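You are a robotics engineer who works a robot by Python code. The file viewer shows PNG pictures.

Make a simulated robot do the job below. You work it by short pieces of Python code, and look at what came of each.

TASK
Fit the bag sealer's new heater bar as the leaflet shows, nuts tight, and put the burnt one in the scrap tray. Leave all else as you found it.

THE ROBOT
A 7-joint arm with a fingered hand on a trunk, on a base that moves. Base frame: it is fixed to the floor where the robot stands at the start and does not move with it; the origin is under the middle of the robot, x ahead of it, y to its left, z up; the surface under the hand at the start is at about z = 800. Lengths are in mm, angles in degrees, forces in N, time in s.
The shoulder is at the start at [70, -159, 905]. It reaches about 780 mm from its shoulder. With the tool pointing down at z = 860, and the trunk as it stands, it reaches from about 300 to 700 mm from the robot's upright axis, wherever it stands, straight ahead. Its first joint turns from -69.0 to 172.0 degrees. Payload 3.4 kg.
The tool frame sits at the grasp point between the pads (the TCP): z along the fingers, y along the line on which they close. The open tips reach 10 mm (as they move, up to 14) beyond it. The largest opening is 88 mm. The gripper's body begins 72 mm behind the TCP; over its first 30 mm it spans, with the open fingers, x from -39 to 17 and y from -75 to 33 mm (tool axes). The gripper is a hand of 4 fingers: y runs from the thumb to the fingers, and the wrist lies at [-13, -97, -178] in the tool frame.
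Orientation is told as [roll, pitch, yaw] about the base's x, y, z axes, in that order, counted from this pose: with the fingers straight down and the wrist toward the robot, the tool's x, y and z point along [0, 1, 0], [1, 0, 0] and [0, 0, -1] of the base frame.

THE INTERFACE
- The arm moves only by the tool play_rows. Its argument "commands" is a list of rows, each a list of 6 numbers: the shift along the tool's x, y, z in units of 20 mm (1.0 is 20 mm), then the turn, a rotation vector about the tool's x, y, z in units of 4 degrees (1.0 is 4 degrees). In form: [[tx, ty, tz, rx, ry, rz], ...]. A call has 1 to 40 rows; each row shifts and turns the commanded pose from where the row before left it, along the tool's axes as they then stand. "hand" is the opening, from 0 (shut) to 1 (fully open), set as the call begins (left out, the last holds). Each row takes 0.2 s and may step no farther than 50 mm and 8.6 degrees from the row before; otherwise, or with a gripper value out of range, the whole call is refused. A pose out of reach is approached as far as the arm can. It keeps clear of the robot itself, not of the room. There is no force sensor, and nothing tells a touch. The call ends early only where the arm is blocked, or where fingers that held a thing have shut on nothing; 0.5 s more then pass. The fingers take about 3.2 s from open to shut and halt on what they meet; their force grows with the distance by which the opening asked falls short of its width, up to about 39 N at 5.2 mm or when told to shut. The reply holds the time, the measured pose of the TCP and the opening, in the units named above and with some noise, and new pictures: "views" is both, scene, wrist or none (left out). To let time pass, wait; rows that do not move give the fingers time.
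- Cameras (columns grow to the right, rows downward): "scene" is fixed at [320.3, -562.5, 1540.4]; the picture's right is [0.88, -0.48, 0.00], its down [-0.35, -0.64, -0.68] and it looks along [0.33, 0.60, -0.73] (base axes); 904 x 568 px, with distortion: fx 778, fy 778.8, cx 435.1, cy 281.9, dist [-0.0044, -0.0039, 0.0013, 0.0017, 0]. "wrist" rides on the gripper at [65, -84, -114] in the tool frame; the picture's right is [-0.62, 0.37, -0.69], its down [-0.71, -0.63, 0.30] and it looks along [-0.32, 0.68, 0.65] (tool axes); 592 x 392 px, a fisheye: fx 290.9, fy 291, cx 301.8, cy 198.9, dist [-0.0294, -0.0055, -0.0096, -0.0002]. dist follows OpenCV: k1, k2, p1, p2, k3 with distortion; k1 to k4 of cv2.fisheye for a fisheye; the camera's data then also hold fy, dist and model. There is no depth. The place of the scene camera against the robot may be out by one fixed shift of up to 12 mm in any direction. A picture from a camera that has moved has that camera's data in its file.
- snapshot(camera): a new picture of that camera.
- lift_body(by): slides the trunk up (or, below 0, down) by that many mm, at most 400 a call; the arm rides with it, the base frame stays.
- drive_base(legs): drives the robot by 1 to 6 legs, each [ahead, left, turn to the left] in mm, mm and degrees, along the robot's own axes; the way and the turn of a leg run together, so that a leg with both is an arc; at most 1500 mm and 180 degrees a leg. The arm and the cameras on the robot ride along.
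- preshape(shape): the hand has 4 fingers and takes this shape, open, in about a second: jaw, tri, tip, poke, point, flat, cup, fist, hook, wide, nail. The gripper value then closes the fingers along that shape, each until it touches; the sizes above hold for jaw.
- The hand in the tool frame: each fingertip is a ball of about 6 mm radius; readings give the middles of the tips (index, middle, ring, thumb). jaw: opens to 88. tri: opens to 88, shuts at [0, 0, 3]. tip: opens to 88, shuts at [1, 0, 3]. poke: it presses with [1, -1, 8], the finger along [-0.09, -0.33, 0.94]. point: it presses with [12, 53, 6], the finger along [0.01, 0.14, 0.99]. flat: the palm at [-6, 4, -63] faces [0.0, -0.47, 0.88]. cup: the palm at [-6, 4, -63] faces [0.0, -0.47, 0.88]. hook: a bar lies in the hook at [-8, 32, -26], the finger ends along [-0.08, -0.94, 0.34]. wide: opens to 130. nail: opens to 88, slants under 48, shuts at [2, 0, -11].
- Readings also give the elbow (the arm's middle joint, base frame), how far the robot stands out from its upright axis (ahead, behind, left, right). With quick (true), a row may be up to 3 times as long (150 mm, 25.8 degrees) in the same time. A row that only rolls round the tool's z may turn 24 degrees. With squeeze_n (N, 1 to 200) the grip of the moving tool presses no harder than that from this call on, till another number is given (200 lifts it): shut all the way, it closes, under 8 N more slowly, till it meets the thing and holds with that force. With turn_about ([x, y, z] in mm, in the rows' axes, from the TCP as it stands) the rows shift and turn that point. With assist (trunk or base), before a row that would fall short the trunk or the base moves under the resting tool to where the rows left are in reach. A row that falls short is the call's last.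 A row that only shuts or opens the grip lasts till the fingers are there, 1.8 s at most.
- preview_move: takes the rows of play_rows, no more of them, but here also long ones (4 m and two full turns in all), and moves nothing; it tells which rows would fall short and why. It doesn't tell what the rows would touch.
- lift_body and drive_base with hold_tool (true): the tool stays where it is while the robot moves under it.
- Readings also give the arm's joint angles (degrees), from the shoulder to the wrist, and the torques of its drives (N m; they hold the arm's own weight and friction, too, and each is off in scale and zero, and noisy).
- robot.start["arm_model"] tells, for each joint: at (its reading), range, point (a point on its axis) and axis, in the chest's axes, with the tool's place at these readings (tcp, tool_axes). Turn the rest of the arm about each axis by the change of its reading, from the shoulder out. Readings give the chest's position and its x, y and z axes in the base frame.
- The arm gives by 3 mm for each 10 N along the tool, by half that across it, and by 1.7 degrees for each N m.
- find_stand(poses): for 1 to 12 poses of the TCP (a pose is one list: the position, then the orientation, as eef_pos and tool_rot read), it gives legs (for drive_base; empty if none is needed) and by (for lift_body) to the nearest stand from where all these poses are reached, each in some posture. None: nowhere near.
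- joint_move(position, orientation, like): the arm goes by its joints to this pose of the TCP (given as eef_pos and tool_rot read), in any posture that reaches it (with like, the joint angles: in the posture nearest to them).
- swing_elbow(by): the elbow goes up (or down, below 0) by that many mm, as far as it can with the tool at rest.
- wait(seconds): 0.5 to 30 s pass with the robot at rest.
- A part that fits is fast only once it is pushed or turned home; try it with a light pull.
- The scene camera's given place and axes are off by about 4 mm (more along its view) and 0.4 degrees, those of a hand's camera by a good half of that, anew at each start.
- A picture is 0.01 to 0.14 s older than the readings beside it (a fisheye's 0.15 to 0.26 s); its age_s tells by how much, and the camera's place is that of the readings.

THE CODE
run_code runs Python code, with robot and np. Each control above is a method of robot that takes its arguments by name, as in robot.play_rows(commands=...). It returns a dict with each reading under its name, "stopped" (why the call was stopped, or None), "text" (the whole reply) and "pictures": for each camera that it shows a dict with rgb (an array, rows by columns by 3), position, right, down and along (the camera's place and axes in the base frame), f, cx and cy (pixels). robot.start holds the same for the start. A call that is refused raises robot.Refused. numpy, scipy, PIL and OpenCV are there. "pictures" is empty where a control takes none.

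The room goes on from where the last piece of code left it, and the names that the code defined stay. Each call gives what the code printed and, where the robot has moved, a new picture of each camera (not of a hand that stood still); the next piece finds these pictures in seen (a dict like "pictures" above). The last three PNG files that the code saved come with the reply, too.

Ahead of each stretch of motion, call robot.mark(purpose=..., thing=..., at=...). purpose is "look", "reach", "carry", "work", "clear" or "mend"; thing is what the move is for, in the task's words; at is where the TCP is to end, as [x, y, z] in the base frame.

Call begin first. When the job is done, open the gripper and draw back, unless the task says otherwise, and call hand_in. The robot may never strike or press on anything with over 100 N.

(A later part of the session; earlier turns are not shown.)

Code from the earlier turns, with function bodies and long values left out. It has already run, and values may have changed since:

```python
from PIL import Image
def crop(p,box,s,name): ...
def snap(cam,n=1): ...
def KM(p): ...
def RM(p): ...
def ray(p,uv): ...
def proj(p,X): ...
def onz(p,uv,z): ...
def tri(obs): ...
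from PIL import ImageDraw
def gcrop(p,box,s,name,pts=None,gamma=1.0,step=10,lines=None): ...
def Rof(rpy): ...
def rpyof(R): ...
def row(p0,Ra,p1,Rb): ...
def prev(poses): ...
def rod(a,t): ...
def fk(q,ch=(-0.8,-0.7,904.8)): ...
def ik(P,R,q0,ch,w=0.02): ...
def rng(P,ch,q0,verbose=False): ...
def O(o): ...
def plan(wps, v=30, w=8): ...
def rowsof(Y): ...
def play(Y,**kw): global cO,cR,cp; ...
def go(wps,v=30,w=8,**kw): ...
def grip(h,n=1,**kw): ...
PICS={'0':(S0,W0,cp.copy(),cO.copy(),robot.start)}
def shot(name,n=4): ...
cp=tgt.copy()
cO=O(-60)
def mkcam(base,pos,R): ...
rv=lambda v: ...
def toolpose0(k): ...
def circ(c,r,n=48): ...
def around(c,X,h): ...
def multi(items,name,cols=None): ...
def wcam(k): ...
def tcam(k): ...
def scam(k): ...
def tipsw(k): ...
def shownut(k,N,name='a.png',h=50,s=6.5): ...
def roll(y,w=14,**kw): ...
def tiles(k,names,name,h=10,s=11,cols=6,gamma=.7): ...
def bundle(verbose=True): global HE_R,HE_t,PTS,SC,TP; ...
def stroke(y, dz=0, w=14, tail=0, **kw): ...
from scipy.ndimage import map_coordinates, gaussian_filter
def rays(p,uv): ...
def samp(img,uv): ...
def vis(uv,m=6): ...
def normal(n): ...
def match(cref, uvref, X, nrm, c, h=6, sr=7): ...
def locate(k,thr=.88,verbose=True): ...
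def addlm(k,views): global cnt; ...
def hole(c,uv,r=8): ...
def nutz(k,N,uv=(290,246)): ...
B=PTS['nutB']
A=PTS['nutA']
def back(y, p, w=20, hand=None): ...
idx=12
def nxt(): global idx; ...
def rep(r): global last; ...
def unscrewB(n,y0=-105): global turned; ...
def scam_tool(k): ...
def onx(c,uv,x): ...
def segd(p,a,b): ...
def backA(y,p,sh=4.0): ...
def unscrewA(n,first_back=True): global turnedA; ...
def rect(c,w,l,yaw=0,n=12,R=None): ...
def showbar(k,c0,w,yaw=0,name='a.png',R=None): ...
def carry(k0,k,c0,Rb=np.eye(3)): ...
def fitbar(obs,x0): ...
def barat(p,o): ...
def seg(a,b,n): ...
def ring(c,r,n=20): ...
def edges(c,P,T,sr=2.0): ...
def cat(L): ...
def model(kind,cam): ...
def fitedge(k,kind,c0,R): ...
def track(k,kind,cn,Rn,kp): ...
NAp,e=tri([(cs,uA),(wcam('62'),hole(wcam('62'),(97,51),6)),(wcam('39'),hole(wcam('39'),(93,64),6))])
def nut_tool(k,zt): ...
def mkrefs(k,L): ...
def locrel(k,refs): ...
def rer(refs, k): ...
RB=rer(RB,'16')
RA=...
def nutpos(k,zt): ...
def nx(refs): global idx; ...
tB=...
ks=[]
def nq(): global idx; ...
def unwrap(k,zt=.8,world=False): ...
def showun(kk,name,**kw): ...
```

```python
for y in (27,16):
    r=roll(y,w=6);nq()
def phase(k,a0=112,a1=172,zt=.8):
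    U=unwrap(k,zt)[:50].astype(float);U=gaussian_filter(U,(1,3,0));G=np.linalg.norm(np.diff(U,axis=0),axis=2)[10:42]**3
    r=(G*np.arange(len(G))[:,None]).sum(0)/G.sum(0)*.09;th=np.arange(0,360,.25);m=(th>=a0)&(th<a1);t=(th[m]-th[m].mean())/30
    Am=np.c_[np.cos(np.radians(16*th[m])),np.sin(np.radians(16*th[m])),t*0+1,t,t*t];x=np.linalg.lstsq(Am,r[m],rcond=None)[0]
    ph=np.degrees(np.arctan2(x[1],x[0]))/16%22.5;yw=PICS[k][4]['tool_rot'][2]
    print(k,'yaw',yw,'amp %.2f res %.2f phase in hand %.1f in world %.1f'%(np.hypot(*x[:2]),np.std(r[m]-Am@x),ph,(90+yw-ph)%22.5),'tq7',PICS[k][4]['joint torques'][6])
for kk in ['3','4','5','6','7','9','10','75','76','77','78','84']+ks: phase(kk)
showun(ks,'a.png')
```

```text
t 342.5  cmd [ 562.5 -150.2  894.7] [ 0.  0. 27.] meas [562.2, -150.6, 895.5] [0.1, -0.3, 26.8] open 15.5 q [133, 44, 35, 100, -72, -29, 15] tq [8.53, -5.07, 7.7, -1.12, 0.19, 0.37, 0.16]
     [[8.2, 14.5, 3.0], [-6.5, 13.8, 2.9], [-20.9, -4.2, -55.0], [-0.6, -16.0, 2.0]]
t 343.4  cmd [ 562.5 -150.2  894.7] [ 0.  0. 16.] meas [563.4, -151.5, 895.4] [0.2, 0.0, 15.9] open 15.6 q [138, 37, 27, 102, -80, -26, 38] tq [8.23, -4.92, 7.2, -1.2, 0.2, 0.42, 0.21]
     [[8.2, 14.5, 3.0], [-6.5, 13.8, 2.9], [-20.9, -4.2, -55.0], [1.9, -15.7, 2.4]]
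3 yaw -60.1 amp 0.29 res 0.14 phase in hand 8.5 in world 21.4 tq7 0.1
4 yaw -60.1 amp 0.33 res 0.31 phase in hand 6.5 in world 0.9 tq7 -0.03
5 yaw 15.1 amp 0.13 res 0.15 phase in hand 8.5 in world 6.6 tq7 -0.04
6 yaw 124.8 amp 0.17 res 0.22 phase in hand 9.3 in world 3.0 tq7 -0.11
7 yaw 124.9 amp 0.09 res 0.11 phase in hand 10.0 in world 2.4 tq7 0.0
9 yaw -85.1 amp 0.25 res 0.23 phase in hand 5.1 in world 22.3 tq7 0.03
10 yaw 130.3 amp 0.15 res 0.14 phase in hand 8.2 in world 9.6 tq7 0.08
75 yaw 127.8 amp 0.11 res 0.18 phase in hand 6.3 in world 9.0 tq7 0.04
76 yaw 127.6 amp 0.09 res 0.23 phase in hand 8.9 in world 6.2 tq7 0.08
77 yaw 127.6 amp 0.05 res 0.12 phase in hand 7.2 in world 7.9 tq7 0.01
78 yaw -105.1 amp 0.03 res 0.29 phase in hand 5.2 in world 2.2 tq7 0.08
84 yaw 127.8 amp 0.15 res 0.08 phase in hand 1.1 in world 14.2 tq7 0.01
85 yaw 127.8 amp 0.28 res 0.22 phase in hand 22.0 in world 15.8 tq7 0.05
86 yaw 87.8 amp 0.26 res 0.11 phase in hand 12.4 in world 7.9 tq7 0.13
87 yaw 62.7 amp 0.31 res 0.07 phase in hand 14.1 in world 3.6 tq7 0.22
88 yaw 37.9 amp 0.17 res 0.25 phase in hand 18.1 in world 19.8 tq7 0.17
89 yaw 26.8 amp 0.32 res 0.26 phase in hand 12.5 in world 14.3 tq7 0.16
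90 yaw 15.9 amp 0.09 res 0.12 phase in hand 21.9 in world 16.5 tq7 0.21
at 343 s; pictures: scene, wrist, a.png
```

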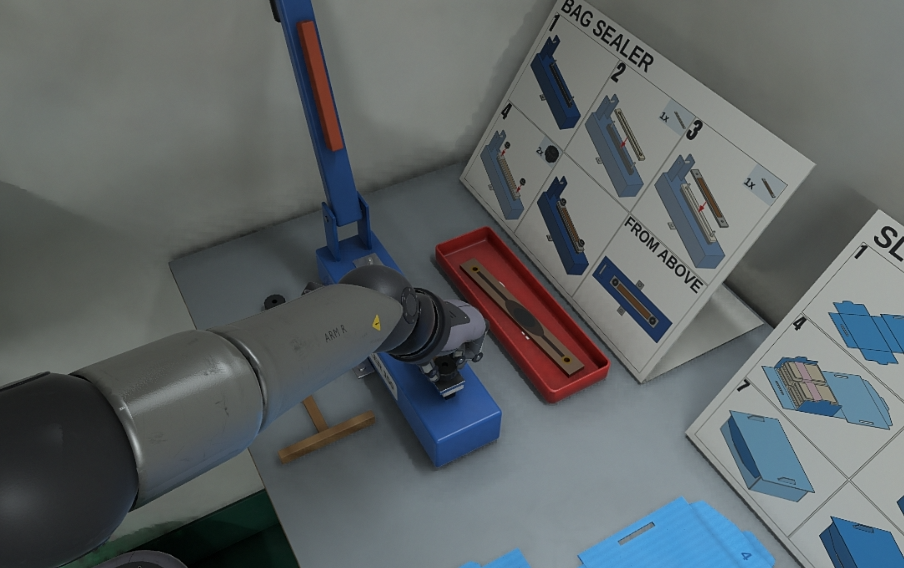

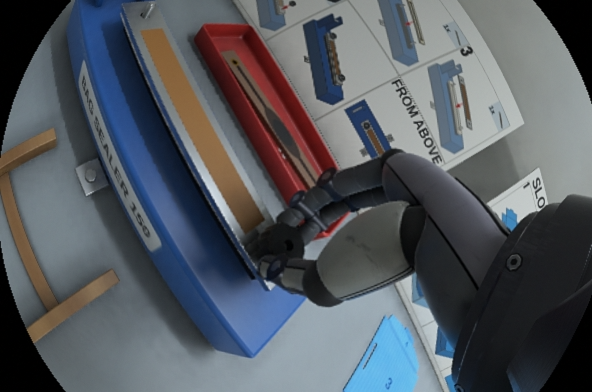

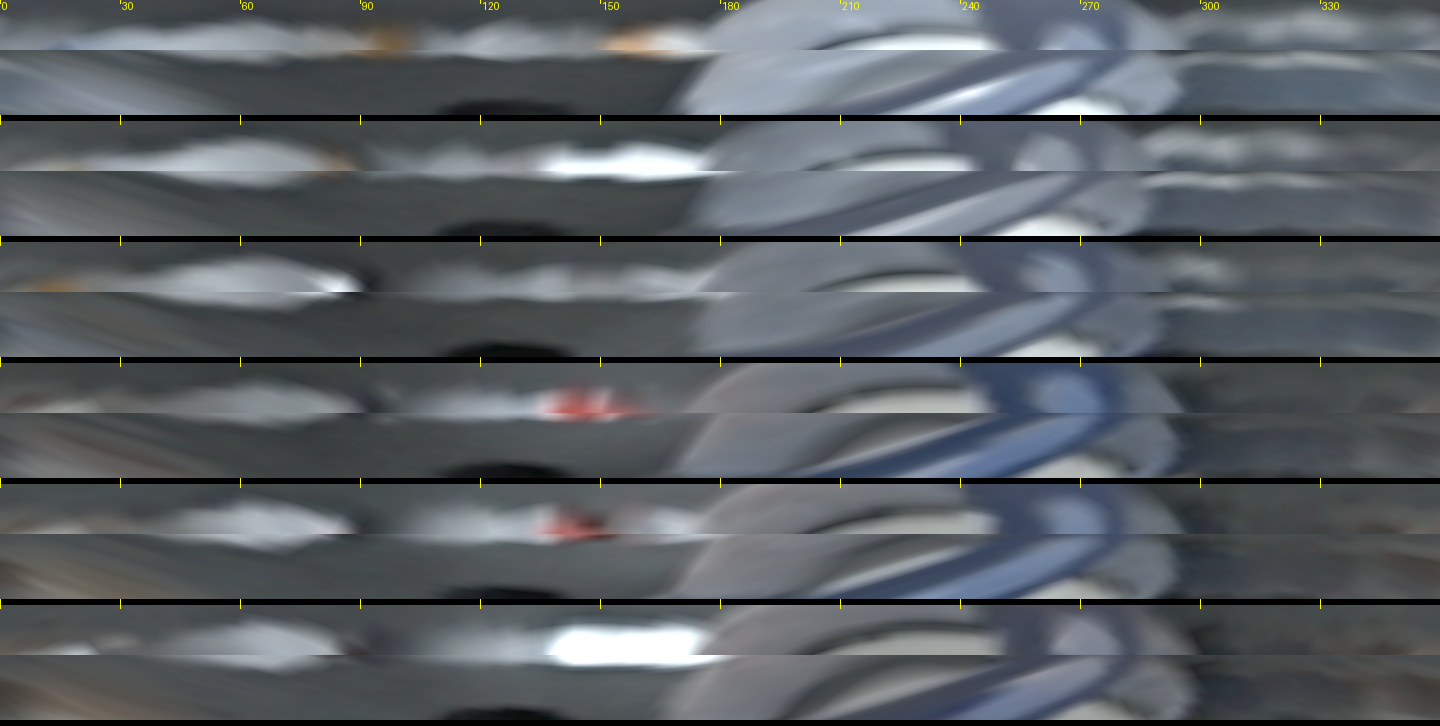

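```python
roll(-49,w=7,hand=0,squeeze_n=36);nq();shot(ks[-1],12)
roll(-60,w=6);nq();shot(ks[-1],12)
for kk in ks[-2:]: phase(kk)
showun(['4']+ks[-2:],'a.png')
multi([(PICS[k][1],(250,205,325,285),8,dict(gamma=.5)) for k in ks[-2:]],'b.png')
```

```text
t 346.1  cmd [ 562.5 -150.2  894.7] [  0.   0. -49.] meas [562.1, -150.5, 894.4] [0.1, 0.2, -49.2] open 11.2 q [138, 9, 22, 96, -76, -53, 110] tq [10.36, -0.27, 3.15, -4.85, -0.6, -0.07, 0.24]
     [[12.1, 10.0, 3.5], [-7.9, 12.3, 2.7], [-20.9, -4.2, -55.0], [-5.7, -14.7, 1.2]]
t 347.0  cmd [ 562.5 -150.2  894.7] [  0.   0. -60.] meas [560.0, -150.3, 893.8] [0.0, 0.2, -60.1] open 12.6 q [136, 7, 22, 91, -70, -60, 115] tq [9.68, -0.43, 3.63, -4.62, -0.41, 0.11, 0.36]
     [[7.3, 14.1, 2.7], [-9.3, 12.1, 2.8], [-20.9, -4.2, -55.0], [-2.1, -14.8, 2.1]]
91 yaw -49.2 amp 0.19 res 0.38 phase in hand 8.7 in world 9.6 tq7 0.24
92 yaw -60.1 amp 0.43 res 0.26 phase in hand 17.1 in world 12.8 tq7 0.36
at 347 s; pictures: scene, wrist, a.png, b.png
```

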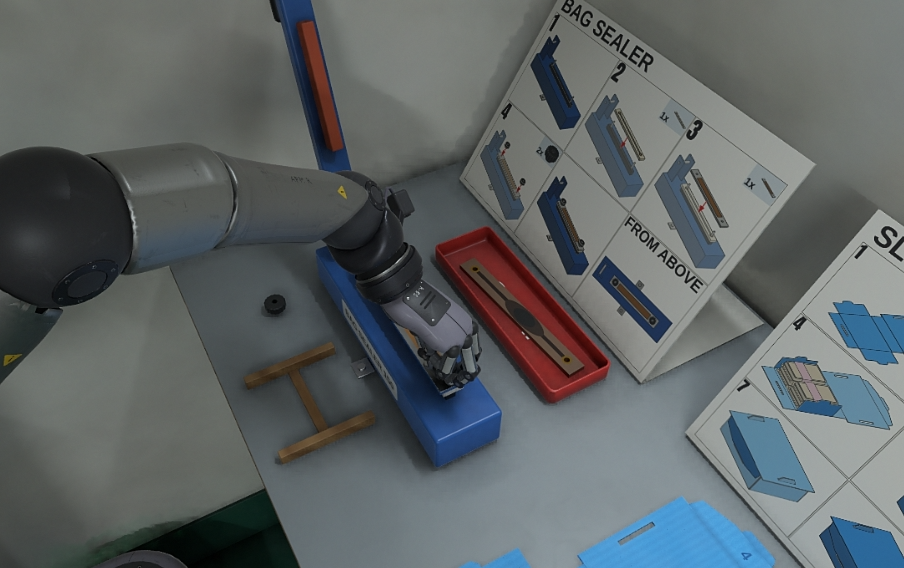

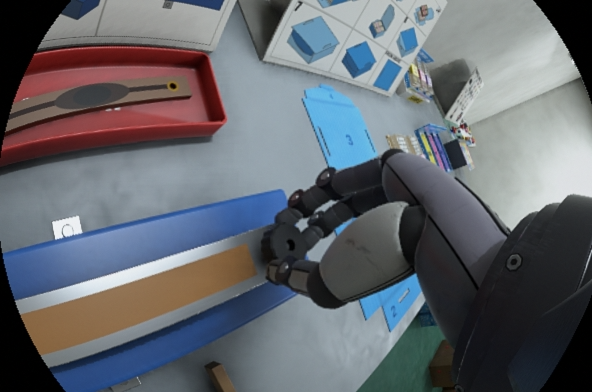

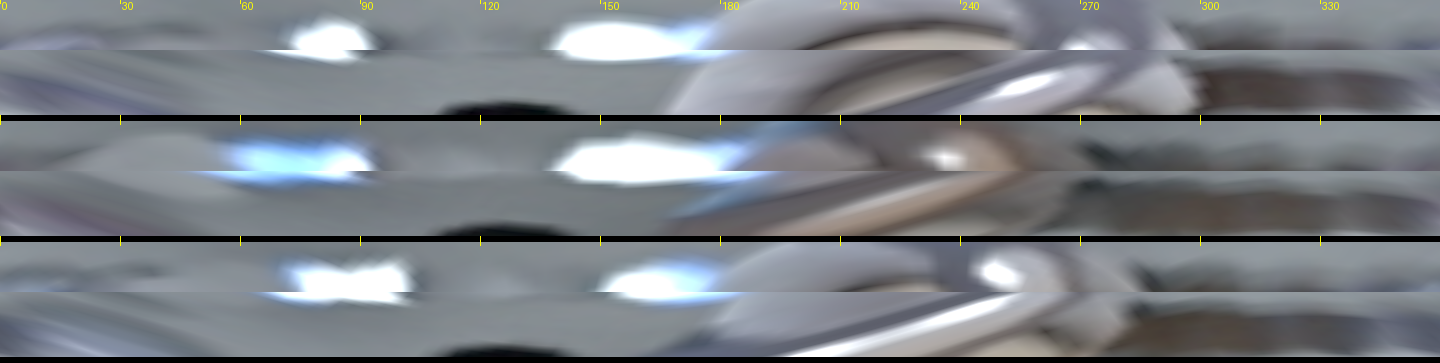

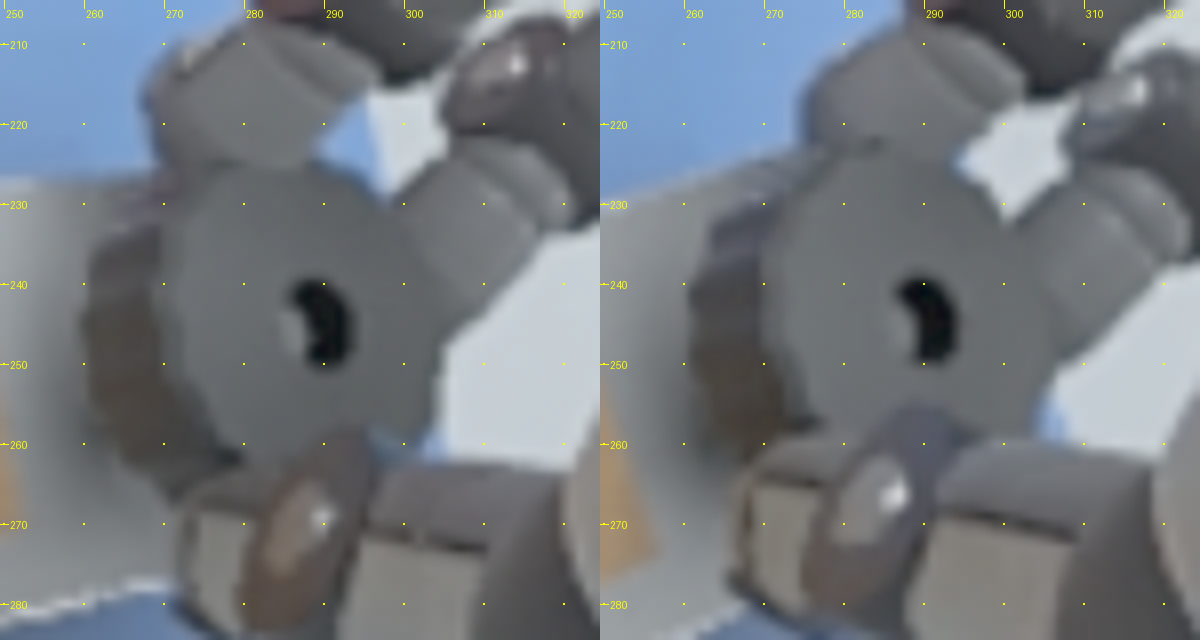

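```python
robot.mark(purpose='clear',thing='front thumb nut',at=[562.5,-150,930])
grip(0.45);k=nxt();nutz(k,B);nutz('3',B);phase(k);phase('3');kBend=k
robot.mark(purpose='reach',thing='rear thumb nut',at=[455.3,89,814.5])
wps=[([562,-149,930],-58),([515,-40,945],-10),([460,80,885],45),([455.2,88.5,840],50),([455.2,88.5,814.6],50)]
t_=prev(wps)['text'];print(t_);assert t_.startswith('every')
go(wps,v=30)
k=nxt()
for zt in (0,1,2): nut_tool(k,zt)
shownut(k,NAp)
multi([(PICS[k][1],(235,205,325,285),7,dict(gamma=.5)) for k in ['3',kBend]],'b.png')
```

```text
t 348.2  cmd [ 562.5 -150.2  894.7] [  0.   0. -60.] meas [563.2, -149.3, 896.4] [-0.1, 0.2, -60.4] open 40.5 q [136, 7, 22, 91, -70, -60, 115] tq [9.21, 0.24, 2.45, -3.07, -0.34, -0.13, 0.02]
93 n 18 med 0.15 pose [ 563.36 -148.73  895.8 ] [  0.14   0.24 -60.44] sd [0.13 0.12 0.21] cmd [ 562.5  -150.2   894.66]
93 uv [290.77 246.07] nut [ 562.79 -150.64  896.06] in tool [-1.43  1.38 -0.27]
3 uv [289.57 244.98] nut [ 562.8  -150.64  895.76] in tool [-0.61  1.52  0.  ]
93 yaw -60.4 amp 0.27 res 0.11 phase in hand 18.9 in world 10.7 tq7 0.02
3 yaw -60.1 amp 0.29 res 0.14 phase in hand 8.5 in world 21.4 tq7 0.1
every row is in reach
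fingertips at the last pose, as now bent (base frame): [[468.0, 114.0, 812.0], [480.0, 105.0, 813.0], [469.0, 71.0, 864.0], [439.0, 69.0, 814.0]]
t 352.3  cmd [455.2  88.5 814.6] [ 0.  0. 50.] meas [455.7, 89.8, 816.7] [-0.1, 0.0, 49.7] open 40.4 q [122, 12, 44, 110, -115, -19, 68] tq [8.26, 1.63, 6.14, -1.91, -0.16, 0.02, 0.07]
94 too few 0
94 uv [283.5  247.25] tool [ 1.97 -2.46  0.  ]
94 uv [283.5  247.25] tool [ 1.42 -1.72  1.  ]
94 uv [283.5  247.25] tool [ 0.88 -0.98  2.  ]
at 352 s; pictures: scene, wrist, a.png, b.png
```

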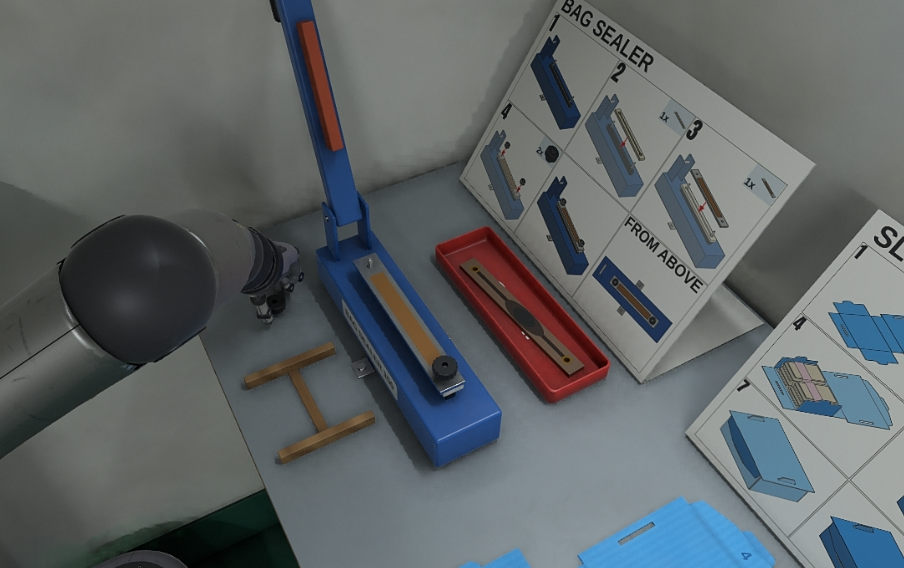

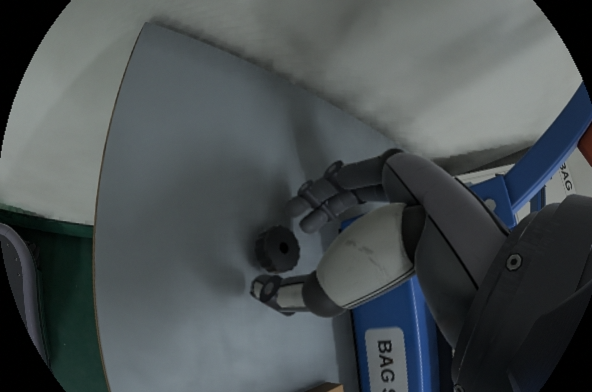

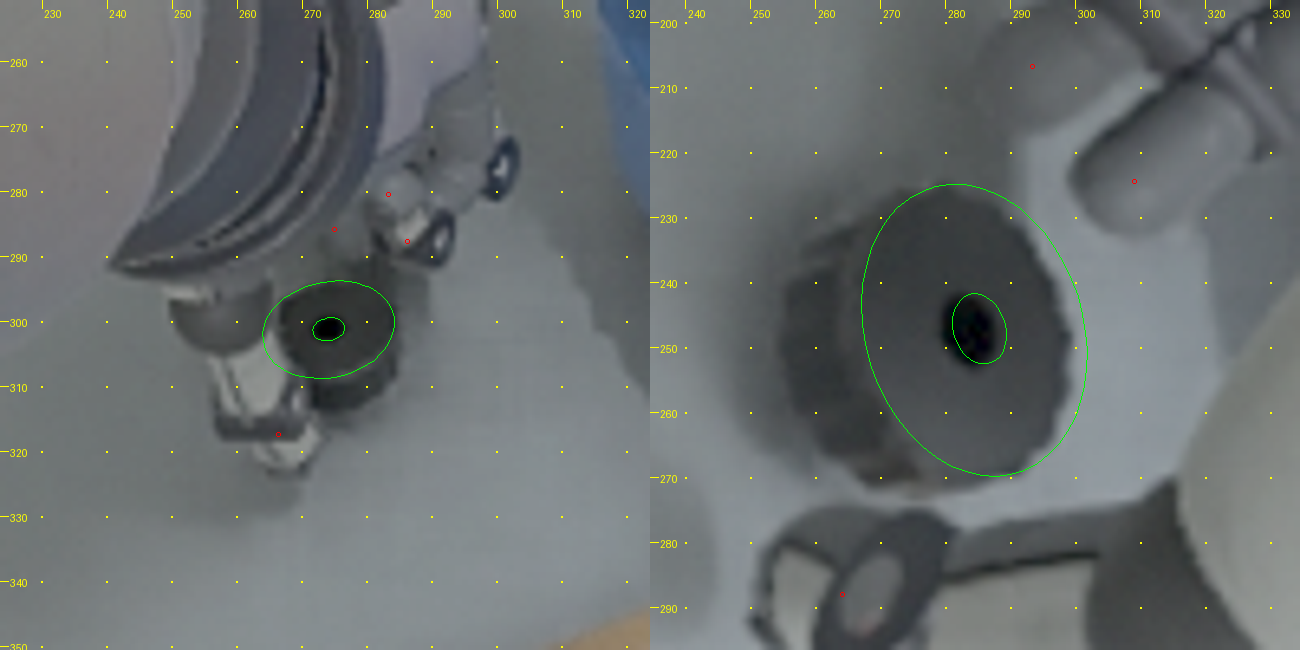

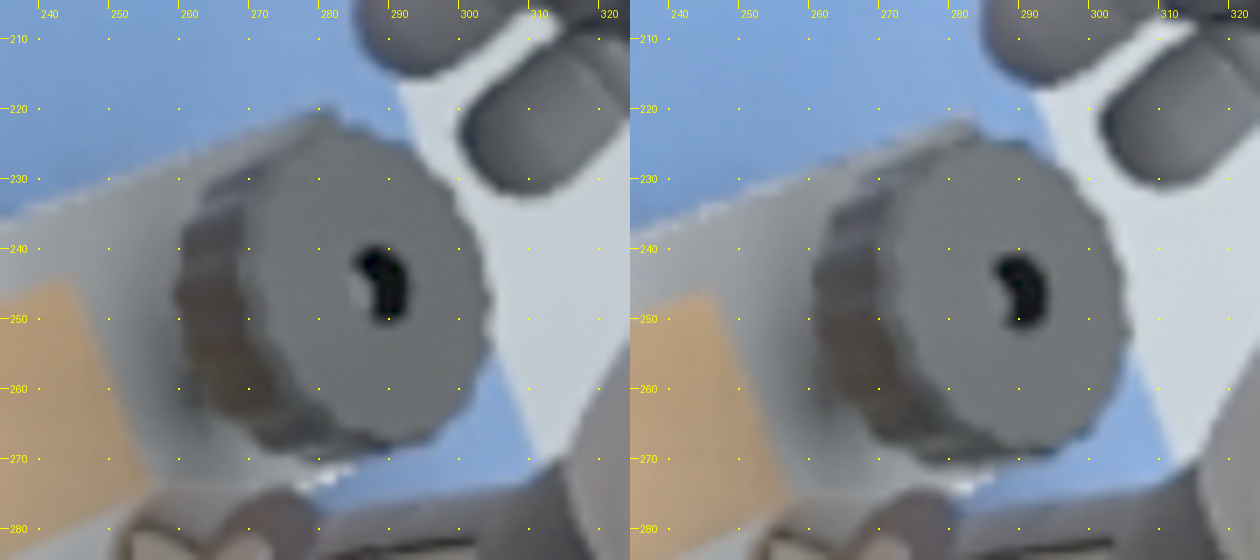

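```python
Sn=snap('scene',8);cs=dict(SC);cs['rgb']=Sn['rgb']
u,sc=match(SC,proj(SC,B),B,normal('x'),cs,h=7,sr=3);print('front nut shift px',u-proj(SC,B),sc,'px per mm up',proj(SC,B+[0,0,1])-proj(SC,B))
play(np.array([np.r_[cp+[-1.3,0,-0.9],cO]]*5),hand=0,squeeze_n=15)
k=nxt();nut_tool(k,.7);print(last['fingertips']);shownut(k,NAp)
```

```text
front nut shift px [-0.01  0.04] 0.9966366 px per mm up [ 0.01 -0.59]
t 353.8  cmd [453.9  88.5 813.7] [ 0.  0. 50.] meas [454.0, 89.0, 814.6] [-0.1, 0.0, 49.6] open 19.8 q [122, 12, 44, 110, -116, -20, 69] tq [8.45, 0.86, 6.09, -1.97, -0.12, 0.14, 0.04]
95 too few 0
95 uv [289.5  249.02] tool [-2.17  0.1   0.7 ]
[[7.6, 12.3, 2.5], [-7.4, 15.4, 3.1], [-20.6, -5.9, -48.7], [0.0, -18.0, 1.9]]
at 354 s; pictures: scene, wrist, a.png
```

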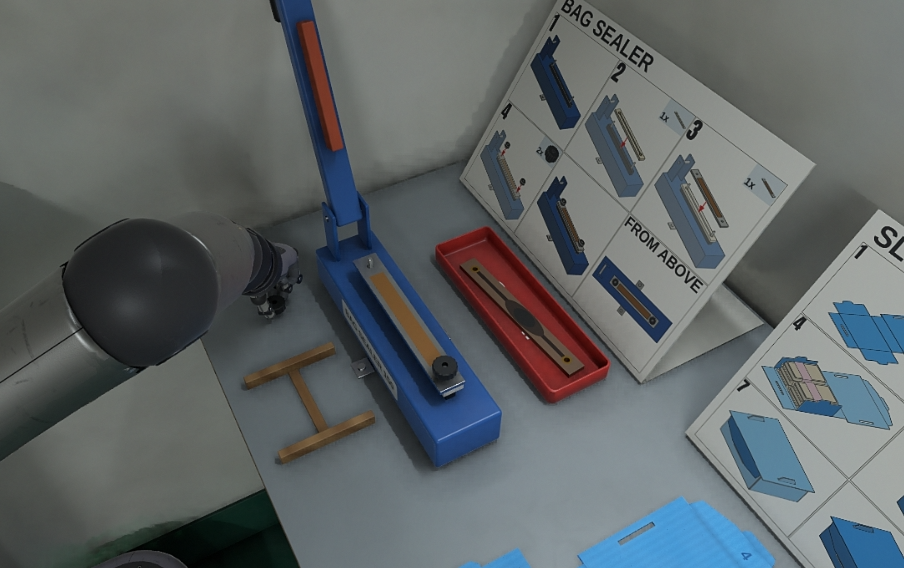

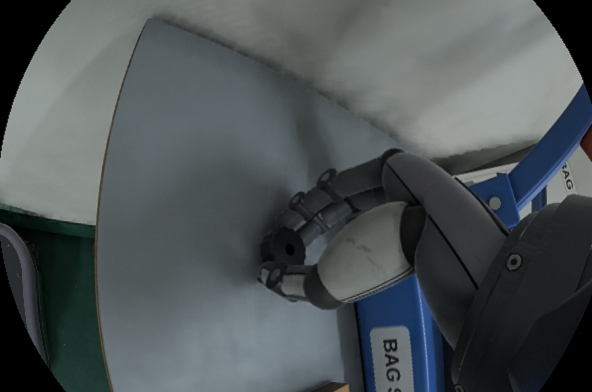

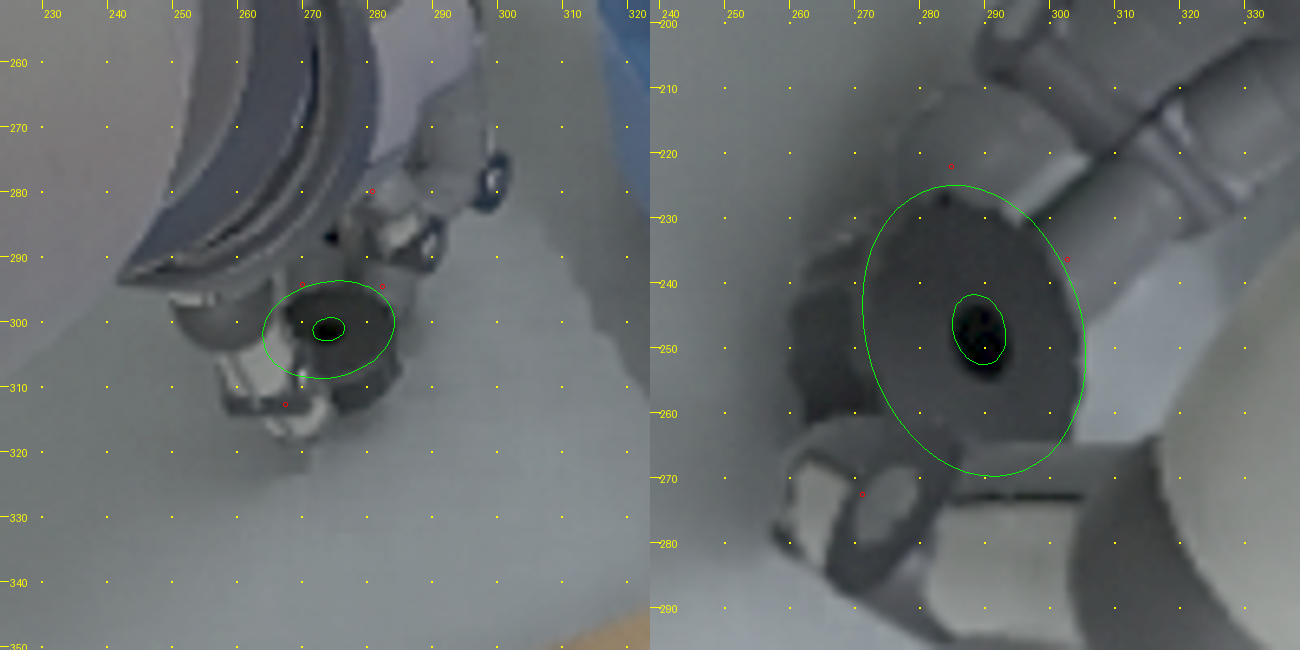

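```python
wps=[([454,88,835],50),([458,83,872],54),([510,33,922],87),([562.4,28.6,921],122),([562.4,28.6,911.5],124)]
t_=robot.preview_move(commands=rowsof(plan(wps,24,7)))['text'];print(t_);assert t_.startswith('every')
robot.mark(purpose='carry',thing='rear thumb nut',at=[562.7,29,899.5])
go(wps,v=24,w=7)
k=nx(RA);nutpos(k,0);nutpos(k,.8)
for kk in ['22','27','31']: locrel(kk,[(a,b,c,d,e*0) for a,b,c,d,e in RA]);nutz(kk,A)
gcrop(wcam(k),(205,205,320,310),8,'c.png',gamma=.6)
```

```text
every row is in reach
fingertips at the last pose, as now bent (base frame): [[550.0, 35.0, 910.0], [561.0, 45.0, 910.0], [584.0, 35.0, 962.0], [573.0, 14.0, 911.0]]
t 357.2  cmd [562.4  28.6 911.5] [  0.   0. 124.] meas [562.5, 28.9, 913.1] [0.0, -0.2, 123.6] open 18.8 q [96, 2, 79, 28, -40, -96, -96] tq [11.71, 0.49, 4.17, -1.02, 0.22, -0.04, 0.09]
96 n 12 med 0.16 pose [562.62  27.46 913.12] [ -0.23  -0.24 123.52] sd [0.12 0.13 0.15] cmd [562.4  28.6 911.5]
96 uv [289.84 249.23] tool [-2.01 -0.37  0.  ]
   nut top [564.5   28.26 913.12]
96 uv [289.84 249.23] tool [-2.47  0.24  0.8 ]
   nut top [564.55  29.02 912.33]
22 n 14 med 0.14 pose [562.68  27.87 895.01] [ -0.48  -0.05 124.4 ] sd [0.1  0.13 0.13] cmd [562.7  28.8 895.6]
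22 uv [289.88 244.76] nut [562.25  29.45 895.33] in tool [-0.54  1.55 -0.31]
27 n 14 med 0.14 pose [562.47  28.47 896.96] [ -0.21  -0.35 123.76] sd [0.09 0.12 0.13] cmd [562.7   29.   897.31]
27 uv [288.9  245.56] nut [562.31  29.45 896.99] in tool [-0.41  0.91 -0.02]
31 n 15 med 0.15 pose [562.1   28.05 899.08] [ -0.26  -0.38 124.57] sd [0.09 0.12 0.14] cmd [562.7   29.   898.92]
31 uv [289.02 246.54] nut [562.47  29.44 898.53] in tool [-1.09  0.94  0.56]
at 357 s; pictures: scene, wrist, c.png
```

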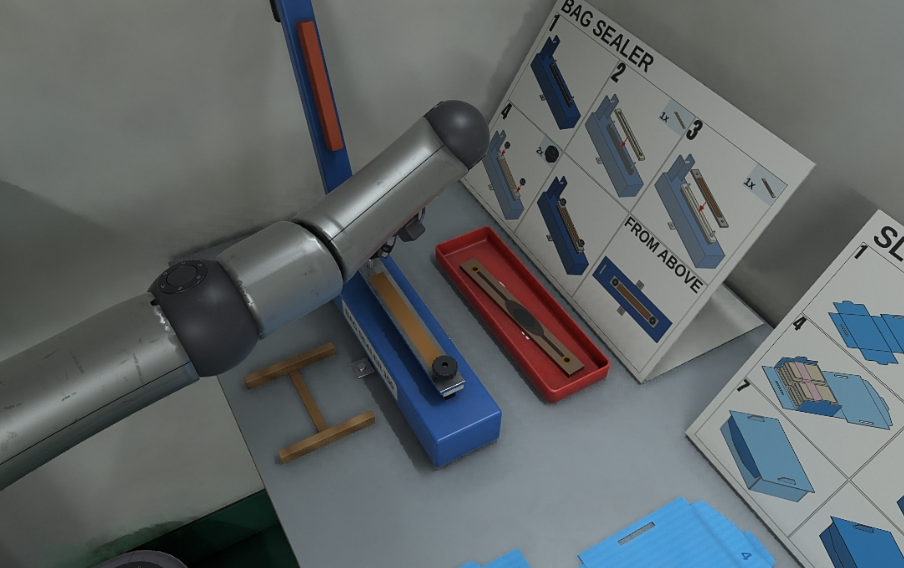

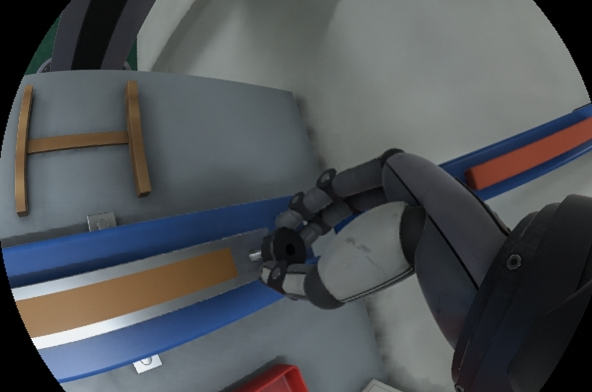

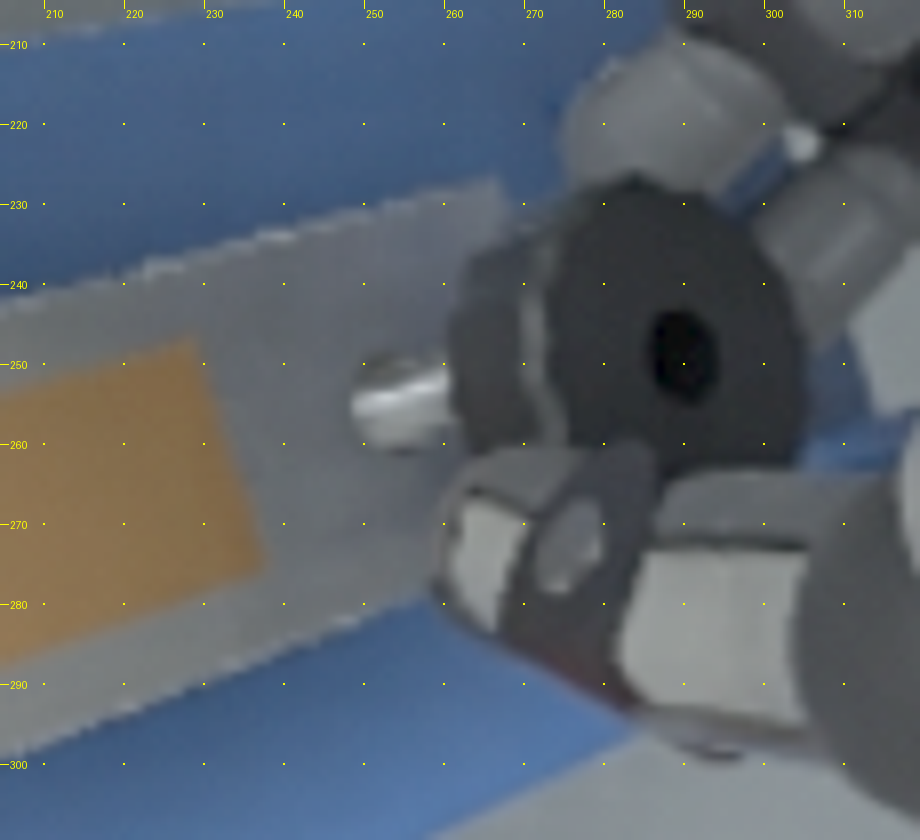

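```python
play(np.array([np.r_[x,29.2,z,0,0,124] for x,z in ((561.2,910.3),(560.4,909),(560.4,908))]))
k=nx(RA);X=nutpos(k,.3)
d=np.array([562.4,29.45])-X[:2];print(d)
if np.linalg.norm(d)<1.3:
    p=cp+np.r_[d*.8,0]
    play(np.array([np.r_[p[:2],z,0,0,124] for z in (907,905.7,904.3,903)]))
    k=nx(RA);nutpos(k,.3);nutz(k,A)
```

```text
t 358.1  cmd [560.4  29.2 908. ] [  0.   0. 124.] meas [562.5, 28.8, 909.6] [0.0, -0.1, 123.5] open 17.8 q [96, 3, 79, 29, -41, -95, -96] tq [10.94, -0.4, 4.15, -1.25, 0.32, -0.11, 0.0]
97 n 12 med 0.14 pose [561.98  27.86 910.52] [ -0.25  -0.06 123.44] sd [0.11 0.12 0.14] cmd [560.4  29.2 908. ]
97 uv [289.87 249.16] tool [-2.18 -0.09  0.3 ]
   nut top [563.85  28.98 910.22]
[-1.45  0.47]
at 358 s; pictures: scene, wrist
```

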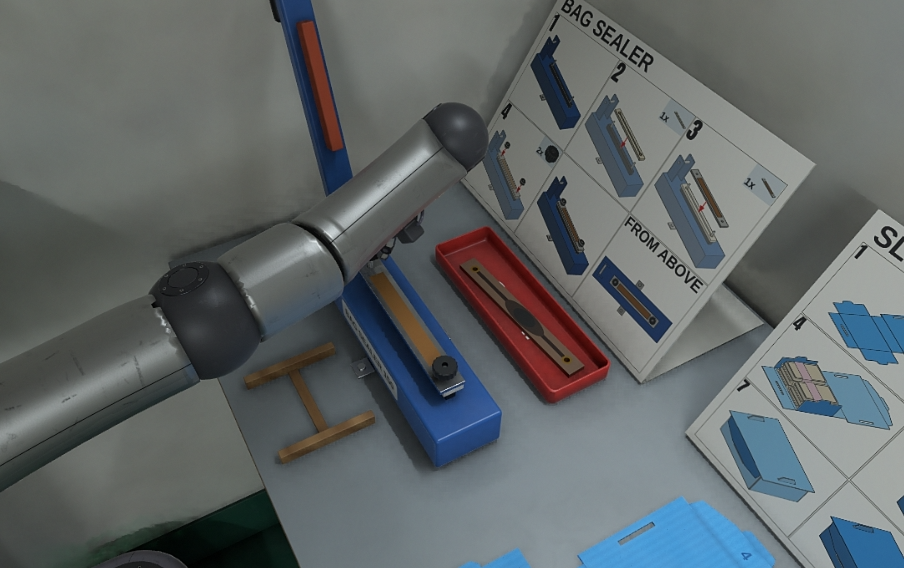

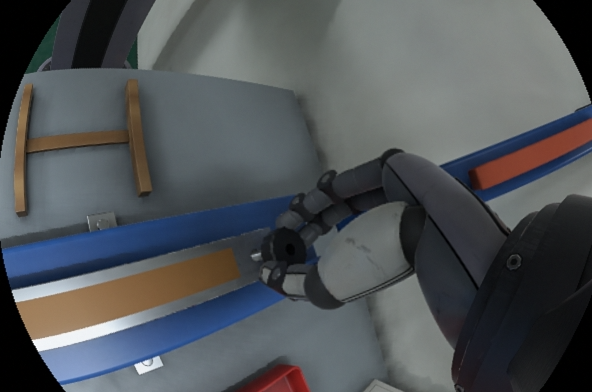

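```python
play(np.array([np.r_[x,29.4,z,0,0,124] for x,z in ((559.5,907.5),(559.5,906.8),(559.5,906.2))]))
k=nx(RA);X=nutpos(k,.3)
d=np.array([562.4,29.45])-X[:2];print(d)
if np.linalg.norm(d)<1.3:
    p=cp+np.r_[d*.7,0]
    play(np.array([np.r_[p[:2],z,0,0,124] for z in (905.2,904,902.8)]))
    k=nx(RA);nutpos(k,.3);nutz(k,A)
```

```text
t 358.9  cmd [559.5  29.4 906.2] [  0.   0. 124.] meas [560.9, 29.7, 908.5] [0.0, -0.1, 123.5] open 17.8 q [96, 3, 79, 30, -41, -94, -96] tq [11.33, 0.59, 4.61, -0.75, 0.34, -0.05, 0.04]
98 n 14 med 0.15 pose [561.43  28.4  908.04] [ -0.22  -0.   123.46] sd [0.09 0.12 0.14] cmd [559.5  29.4 906.2]
98 uv [289.84 249.15] tool [-2.16 -0.11  0.3 ]
   nut top [563.29  29.51 907.75]
[-0.89 -0.06]
t 359.7  cmd [558.9  29.4 902.8] [  0.   0. 124.] meas [559.7, 29.9, 904.6] [0.0, -0.1, 123.5] open 17.8 q [96, 4, 79, 32, -41, -94, -96] tq [11.04, 0.76, 4.67, -0.92, 0.3, -0.03, 0.03]
99 n 14 med 0.17 pose [559.79  27.99 905.62] [ -0.2   -0.03 123.44] sd [0.09 0.11 0.13] cmd [558.88  29.36 902.8 ]
99 uv [289.9  249.15] tool [-2.19 -0.08  0.3 ]
   nut top [561.66  29.13 905.32]
99 uv [289.9  249.15] nut [561.69  29.51 904.93] in tool [-2.42  0.23  0.7 ]
at 360 s; pictures: scene, wrist
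```

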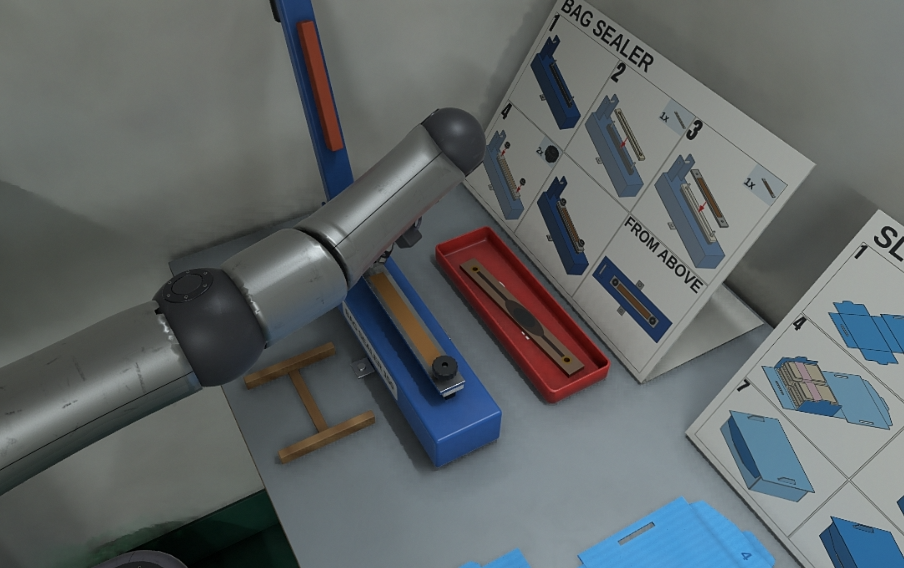

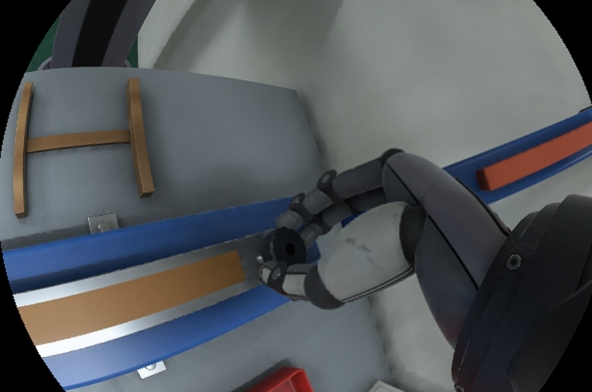

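```python
play(np.array([np.r_[x,29.3,z,0,0,124] for x,z in ((559.8,901.8),(560.1,900.3),(560.3,898.8),(560.5,897.2))]))
k=nx(RA);X=nutz(k,A)
```

```text
t 361.0  cmd [560.5  29.3 897.2] [  0.   0. 124.] meas [560.3, 29.0, 898.6] [0.2, -0.2, 123.5] open 17.4 q [95, 3, 78, 29, -41, -94, -97] tq [11.09, -0.35, 4.08, -1.61, 0.08, 0.31, -0.15]
100 n 14 med 0.15 pose [560.85  28.49 899.41] [ -0.18  -0.02 123.45] sd [0.09 0.11 0.13] cmd [560.5  29.3 897.2]
100 uv [289.49 248.47] nut [562.3   29.47 899.15] in tool [-1.75  0.02  0.26]
at 361 s; pictures: scene, wrist
```

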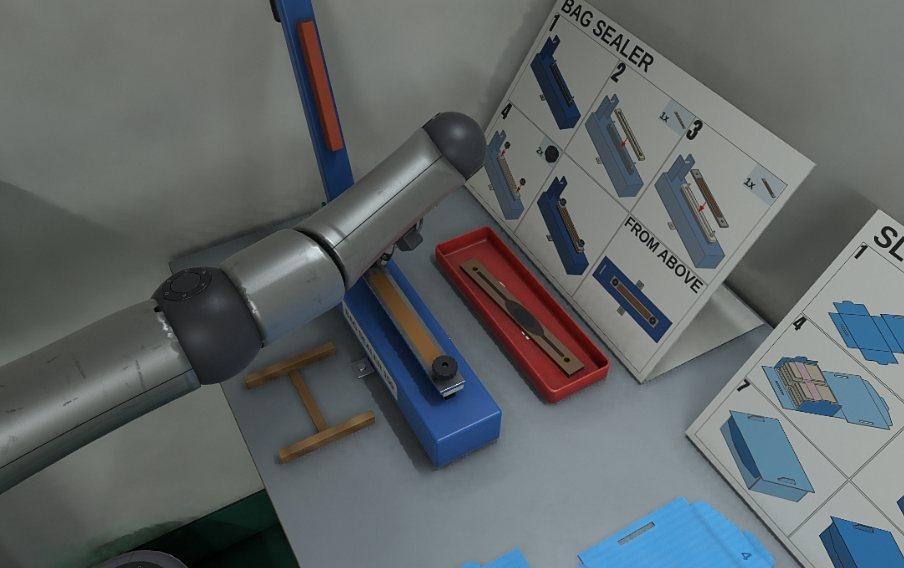

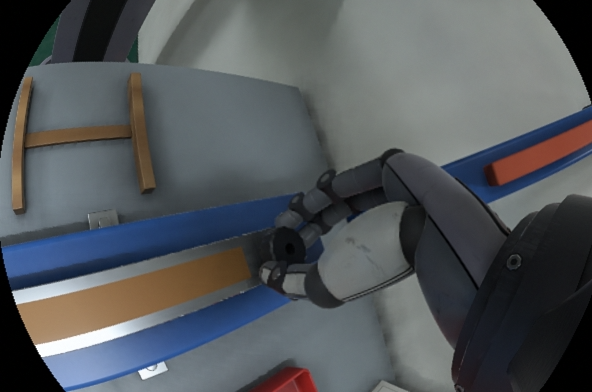

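```python
robot.mark(purpose='work',thing='rear thumb nut',at=[562.7,29,895])
go([([562.2,28.8,897.4],80),([562.7,29.2,897.4],-20)],w=8.3);tA=144
def fwdA(y,p,sh=4.0):
    p0=cp.copy();p=np.array(p,float);y0=cO[2];ps=p+[0.3,-sh,0]
    Y=[np.r_[p0+[0,-.15*i,0],0,0,y0] for i in (1,2,3)]
    Y+=[np.r_[p0+(ps-p0)*f,0,0,a] for f,a in ((.3,y0+2),(.7,y0+8),(1,y0+16))]
    ym=y-13;n=int(np.ceil((ym-y0-16)/18))
    Y+=[np.r_[ps,0,0,a] for a in np.linspace(y0+16,ym,n+1)[1:]]
    Y+=[np.r_[ps+(p-ps)*f,0,0,a] for f,a in ((.2,ym+8.4),(.5,y))]
    return play(np.array(Y),hand=0.45)
def gripA(sq=15): return play(np.array([np.r_[562.6,29.0,cp[2],cO]]*5),hand=0,squeeze_n=sq)
fwdA(125,[562.6,29.0,898.9-tA/360])
k=nx(RA);X=nutz(k,A);print('expected',899.05-tA/360)
```

```text
t 365.4  cmd [562.7  29.2 897.4] [  0.   0. -20.] meas [565.2, 30.3, 899.7] [0.2, 0.0, -20.2] open 16.6 q [140, -13, 26, 88, -61, -39, 93] tq [8.06, 3.57, -0.1, -2.4, -0.1, -0.49, -0.01]
t 369.8  cmd [562.8  27.  898.5] [  0.   0. 125.] meas [563.8, 26.8, 899.6] [0.2, 0.0, 124.7] open 39.4 q [95, 1, 78, 26, -40, -96, -99] tq [11.61, -0.5, 3.96, -1.28, 0.24, -0.15, 0.0]
101 n 13 med 0.11 pose [563.31  25.66 898.9 ] [ -0.29  -0.18 124.43] sd [0.1  0.11 0.13] cmd [562.75  27.   898.5 ]
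101 uv [291.77 243.35] nut [562.49  29.44 898.69] in tool [-1.47  3.58  0.23]
expected 898.65
at 370 s; pictures: scene, wrist
```

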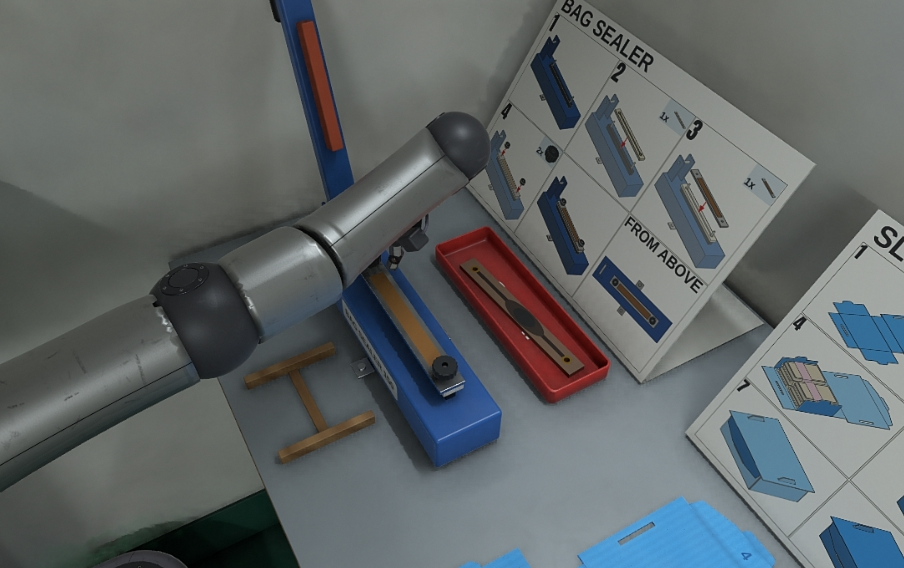

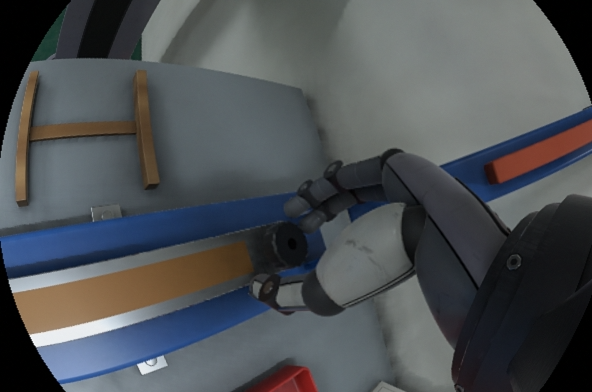

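```python
def gripA(sq=15): return play(np.array([np.r_[562.4,29.5,cp[2],cO]]*5),hand=0,squeeze_n=sq)
def screwA(n):
    global tA
    for i in range(n):
        gripA()
        r=roll(-20);tA+=145
        if r['stopped']: break
        r=fwdA(125,[562.4,29.4,max(895.3,898.7-tA/360)])
        k=nx(RA);X=nutz(k,A);print('turned',tA,'expected',899.05-tA/360)
        if r['stopped'] or abs(X[2]-(899.05-tA/360))>.5: break
screwA(4)
```

```text
t 371.4  cmd [562.4  29.5 898.5] [  0.   0. 125.] meas [564.1, 30.5, 900.4] [0.3, -0.1, 124.7] open 17.5 q [95, 0, 78, 24, -40, -97, -99] tq [11.95, 1.42, 3.74, -1.66, 0.08, -0.03, 0.02]
t 374.4  cmd [562.4  29.5 898.5] [  0.   0. -20.] meas [563.7, 30.1, 900.1] [0.0, 0.1, -20.5] open 17.3 q [139, -13, 27, 88, -62, -40, 93] tq [9.13, 4.16, 1.65, -3.98, -0.2, 0.02, 0.07]
t 378.8  cmd [562.6  27.4 897.9] [  0.   0. 125.] meas [564.2, 27.0, 899.9] [-0.2, -0.2, 124.7] open 39.3 q [95, 2, 79, 27, -42, -96, -98] tq [10.91, -0.2, 3.77, -0.99, 0.23, -0.14, 0.03]
102 n 12 med 0.09 pose [562.86  25.99 898.64] [ -0.37  -0.26 124.65] sd [0.09 0.14 0.14] cmd [562.55  27.4  897.9 ]
102 uv [291.52 244.3 ] nut [562.49  29.44 898.37] in tool [-1.65  3.05  0.3 ]
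turned 289 expected 898.2472222222221
t 380.3  cmd [562.4  29.5 897.9] [  0.   0. 125.] meas [563.2, 29.5, 899.7] [-0.2, -0.1, 124.7] open 19.2 q [95, 1, 79, 26, -42, -96, -99] tq [11.67, 1.86, 3.91, -1.6, 0.05, 0.04, -0.04]
t 383.2  cmd [562.4  29.5 897.9] [  0.   0. -20.] meas [562.7, 28.9, 899.5] [-0.1, -0.2, -20.5] open 18.1 q [139, -12, 27, 88, -63, -40, 94] tq [9.31, 4.69, 0.04, -4.82, -0.48, -0.03, 0.12]
t 387.8  cmd [562.6  27.4 897.5] [  0.   0. 125.] meas [562.8, 27.4, 898.1] [-0.2, -0.2, 124.6] open 39.5 q [95, 2, 78, 27, -41, -96, -99] tq [11.96, -0.59, 4.0, -1.02, 0.24, -0.04, 0.1]
103 n 13 med 0.09 pose [563.12  26.84 898.11] [ -0.39  -0.14 124.52] sd [0.1  0.11 0.13] cmd [562.55  27.4  897.49]
103 uv [290.39 244.15] nut [562.48  29.44 897.9 ] in tool [-0.94  2.51  0.22]
turned 434 expected 897.8444444444444
t 390.1  cmd [562.4  29.5 897.5] [  0.   0. 125.] meas [564.1, 31.0, 899.2] [-0.2, -0.1, 124.5] open 14.7 q [95, 2, 78, 27, -41, -95, -98] tq [11.27, 0.73, 3.34, -1.31, 0.06, -0.41, 0.04]
t 393.0  cmd [562.4  29.5 897.5] [  0.   0. -20.] meas [562.7, 28.0, 898.3] [-0.1, 0.2, -19.8] open 15.3 q [139, -12, 27, 89, -63, -40, 93] tq [8.78, 3.29, 2.39, -4.09, -0.07, 0.24, 0.14]
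t 397.4  cmd [562.6  27.4 897.1] [  0.   0. 125.] meas [563.7, 27.1, 900.3] [0.1, -0.1, 124.6] open 39.5 q [95, 2, 78, 26, -41, -96, -99] tq [11.31, -0.36, 3.66, -1.35, 0.23, -0.14, -0.01]
104 n 12 med 0.07 pose [563.02  26.05 898.48] [ -0.36  -0.27 124.46] sd [0.1  0.11 0.13] cmd [562.55  27.4  897.09]
104 uv [290.4  244.33] nut [562.5   29.44 897.43] in tool [-1.48  3.09  1.07]
turned 579 expected 897.4416666666666
t 398.9  cmd [562.4  29.5 897.1] [  0.   0. 125.] meas [563.6, 29.5, 898.2] [0.0, 0.1, 124.6] open 20.0 q [95, 1, 78, 26, -41, -96, -99] tq [11.7, 0.14, 4.44, -0.61, 0.47, -0.37, 0.14]
t 401.9  cmd [562.4  29.5 897.1] [  0.   0. -20.] meas [561.5, 29.9, 897.0] [0.0, -0.1, -20.2] open 18.6 q [139, -12, 27, 89, -64, -40, 94] tq [10.27, 4.98, -1.08, -4.61, -0.64, -0.19, 0.12]
t 406.7  cmd [562.6  27.4 896.7] [  0.   0. 125.] meas [563.2, 27.6, 897.9] [0.2, -0.1, 124.7] open 38.6 q [95, 1, 78, 25, -41, -96, -99] tq [11.4, -0.4, 3.77, -1.38, 0.28, -0.15, 0.01]
105 n 13 med 0.11 pose [562.78  25.54 896.55] [  0.06  -0.11 124.68] sd [0.12 0.15 0.15] cmd [562.55  27.4  896.69]
105 uv [293.13 243.72] nut [562.35  29.44 897.12] in tool [-1.87  3.45 -0.57]
turned 724 expected 897.0388888888889
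at 407 s; pictures: scene, wrist
```

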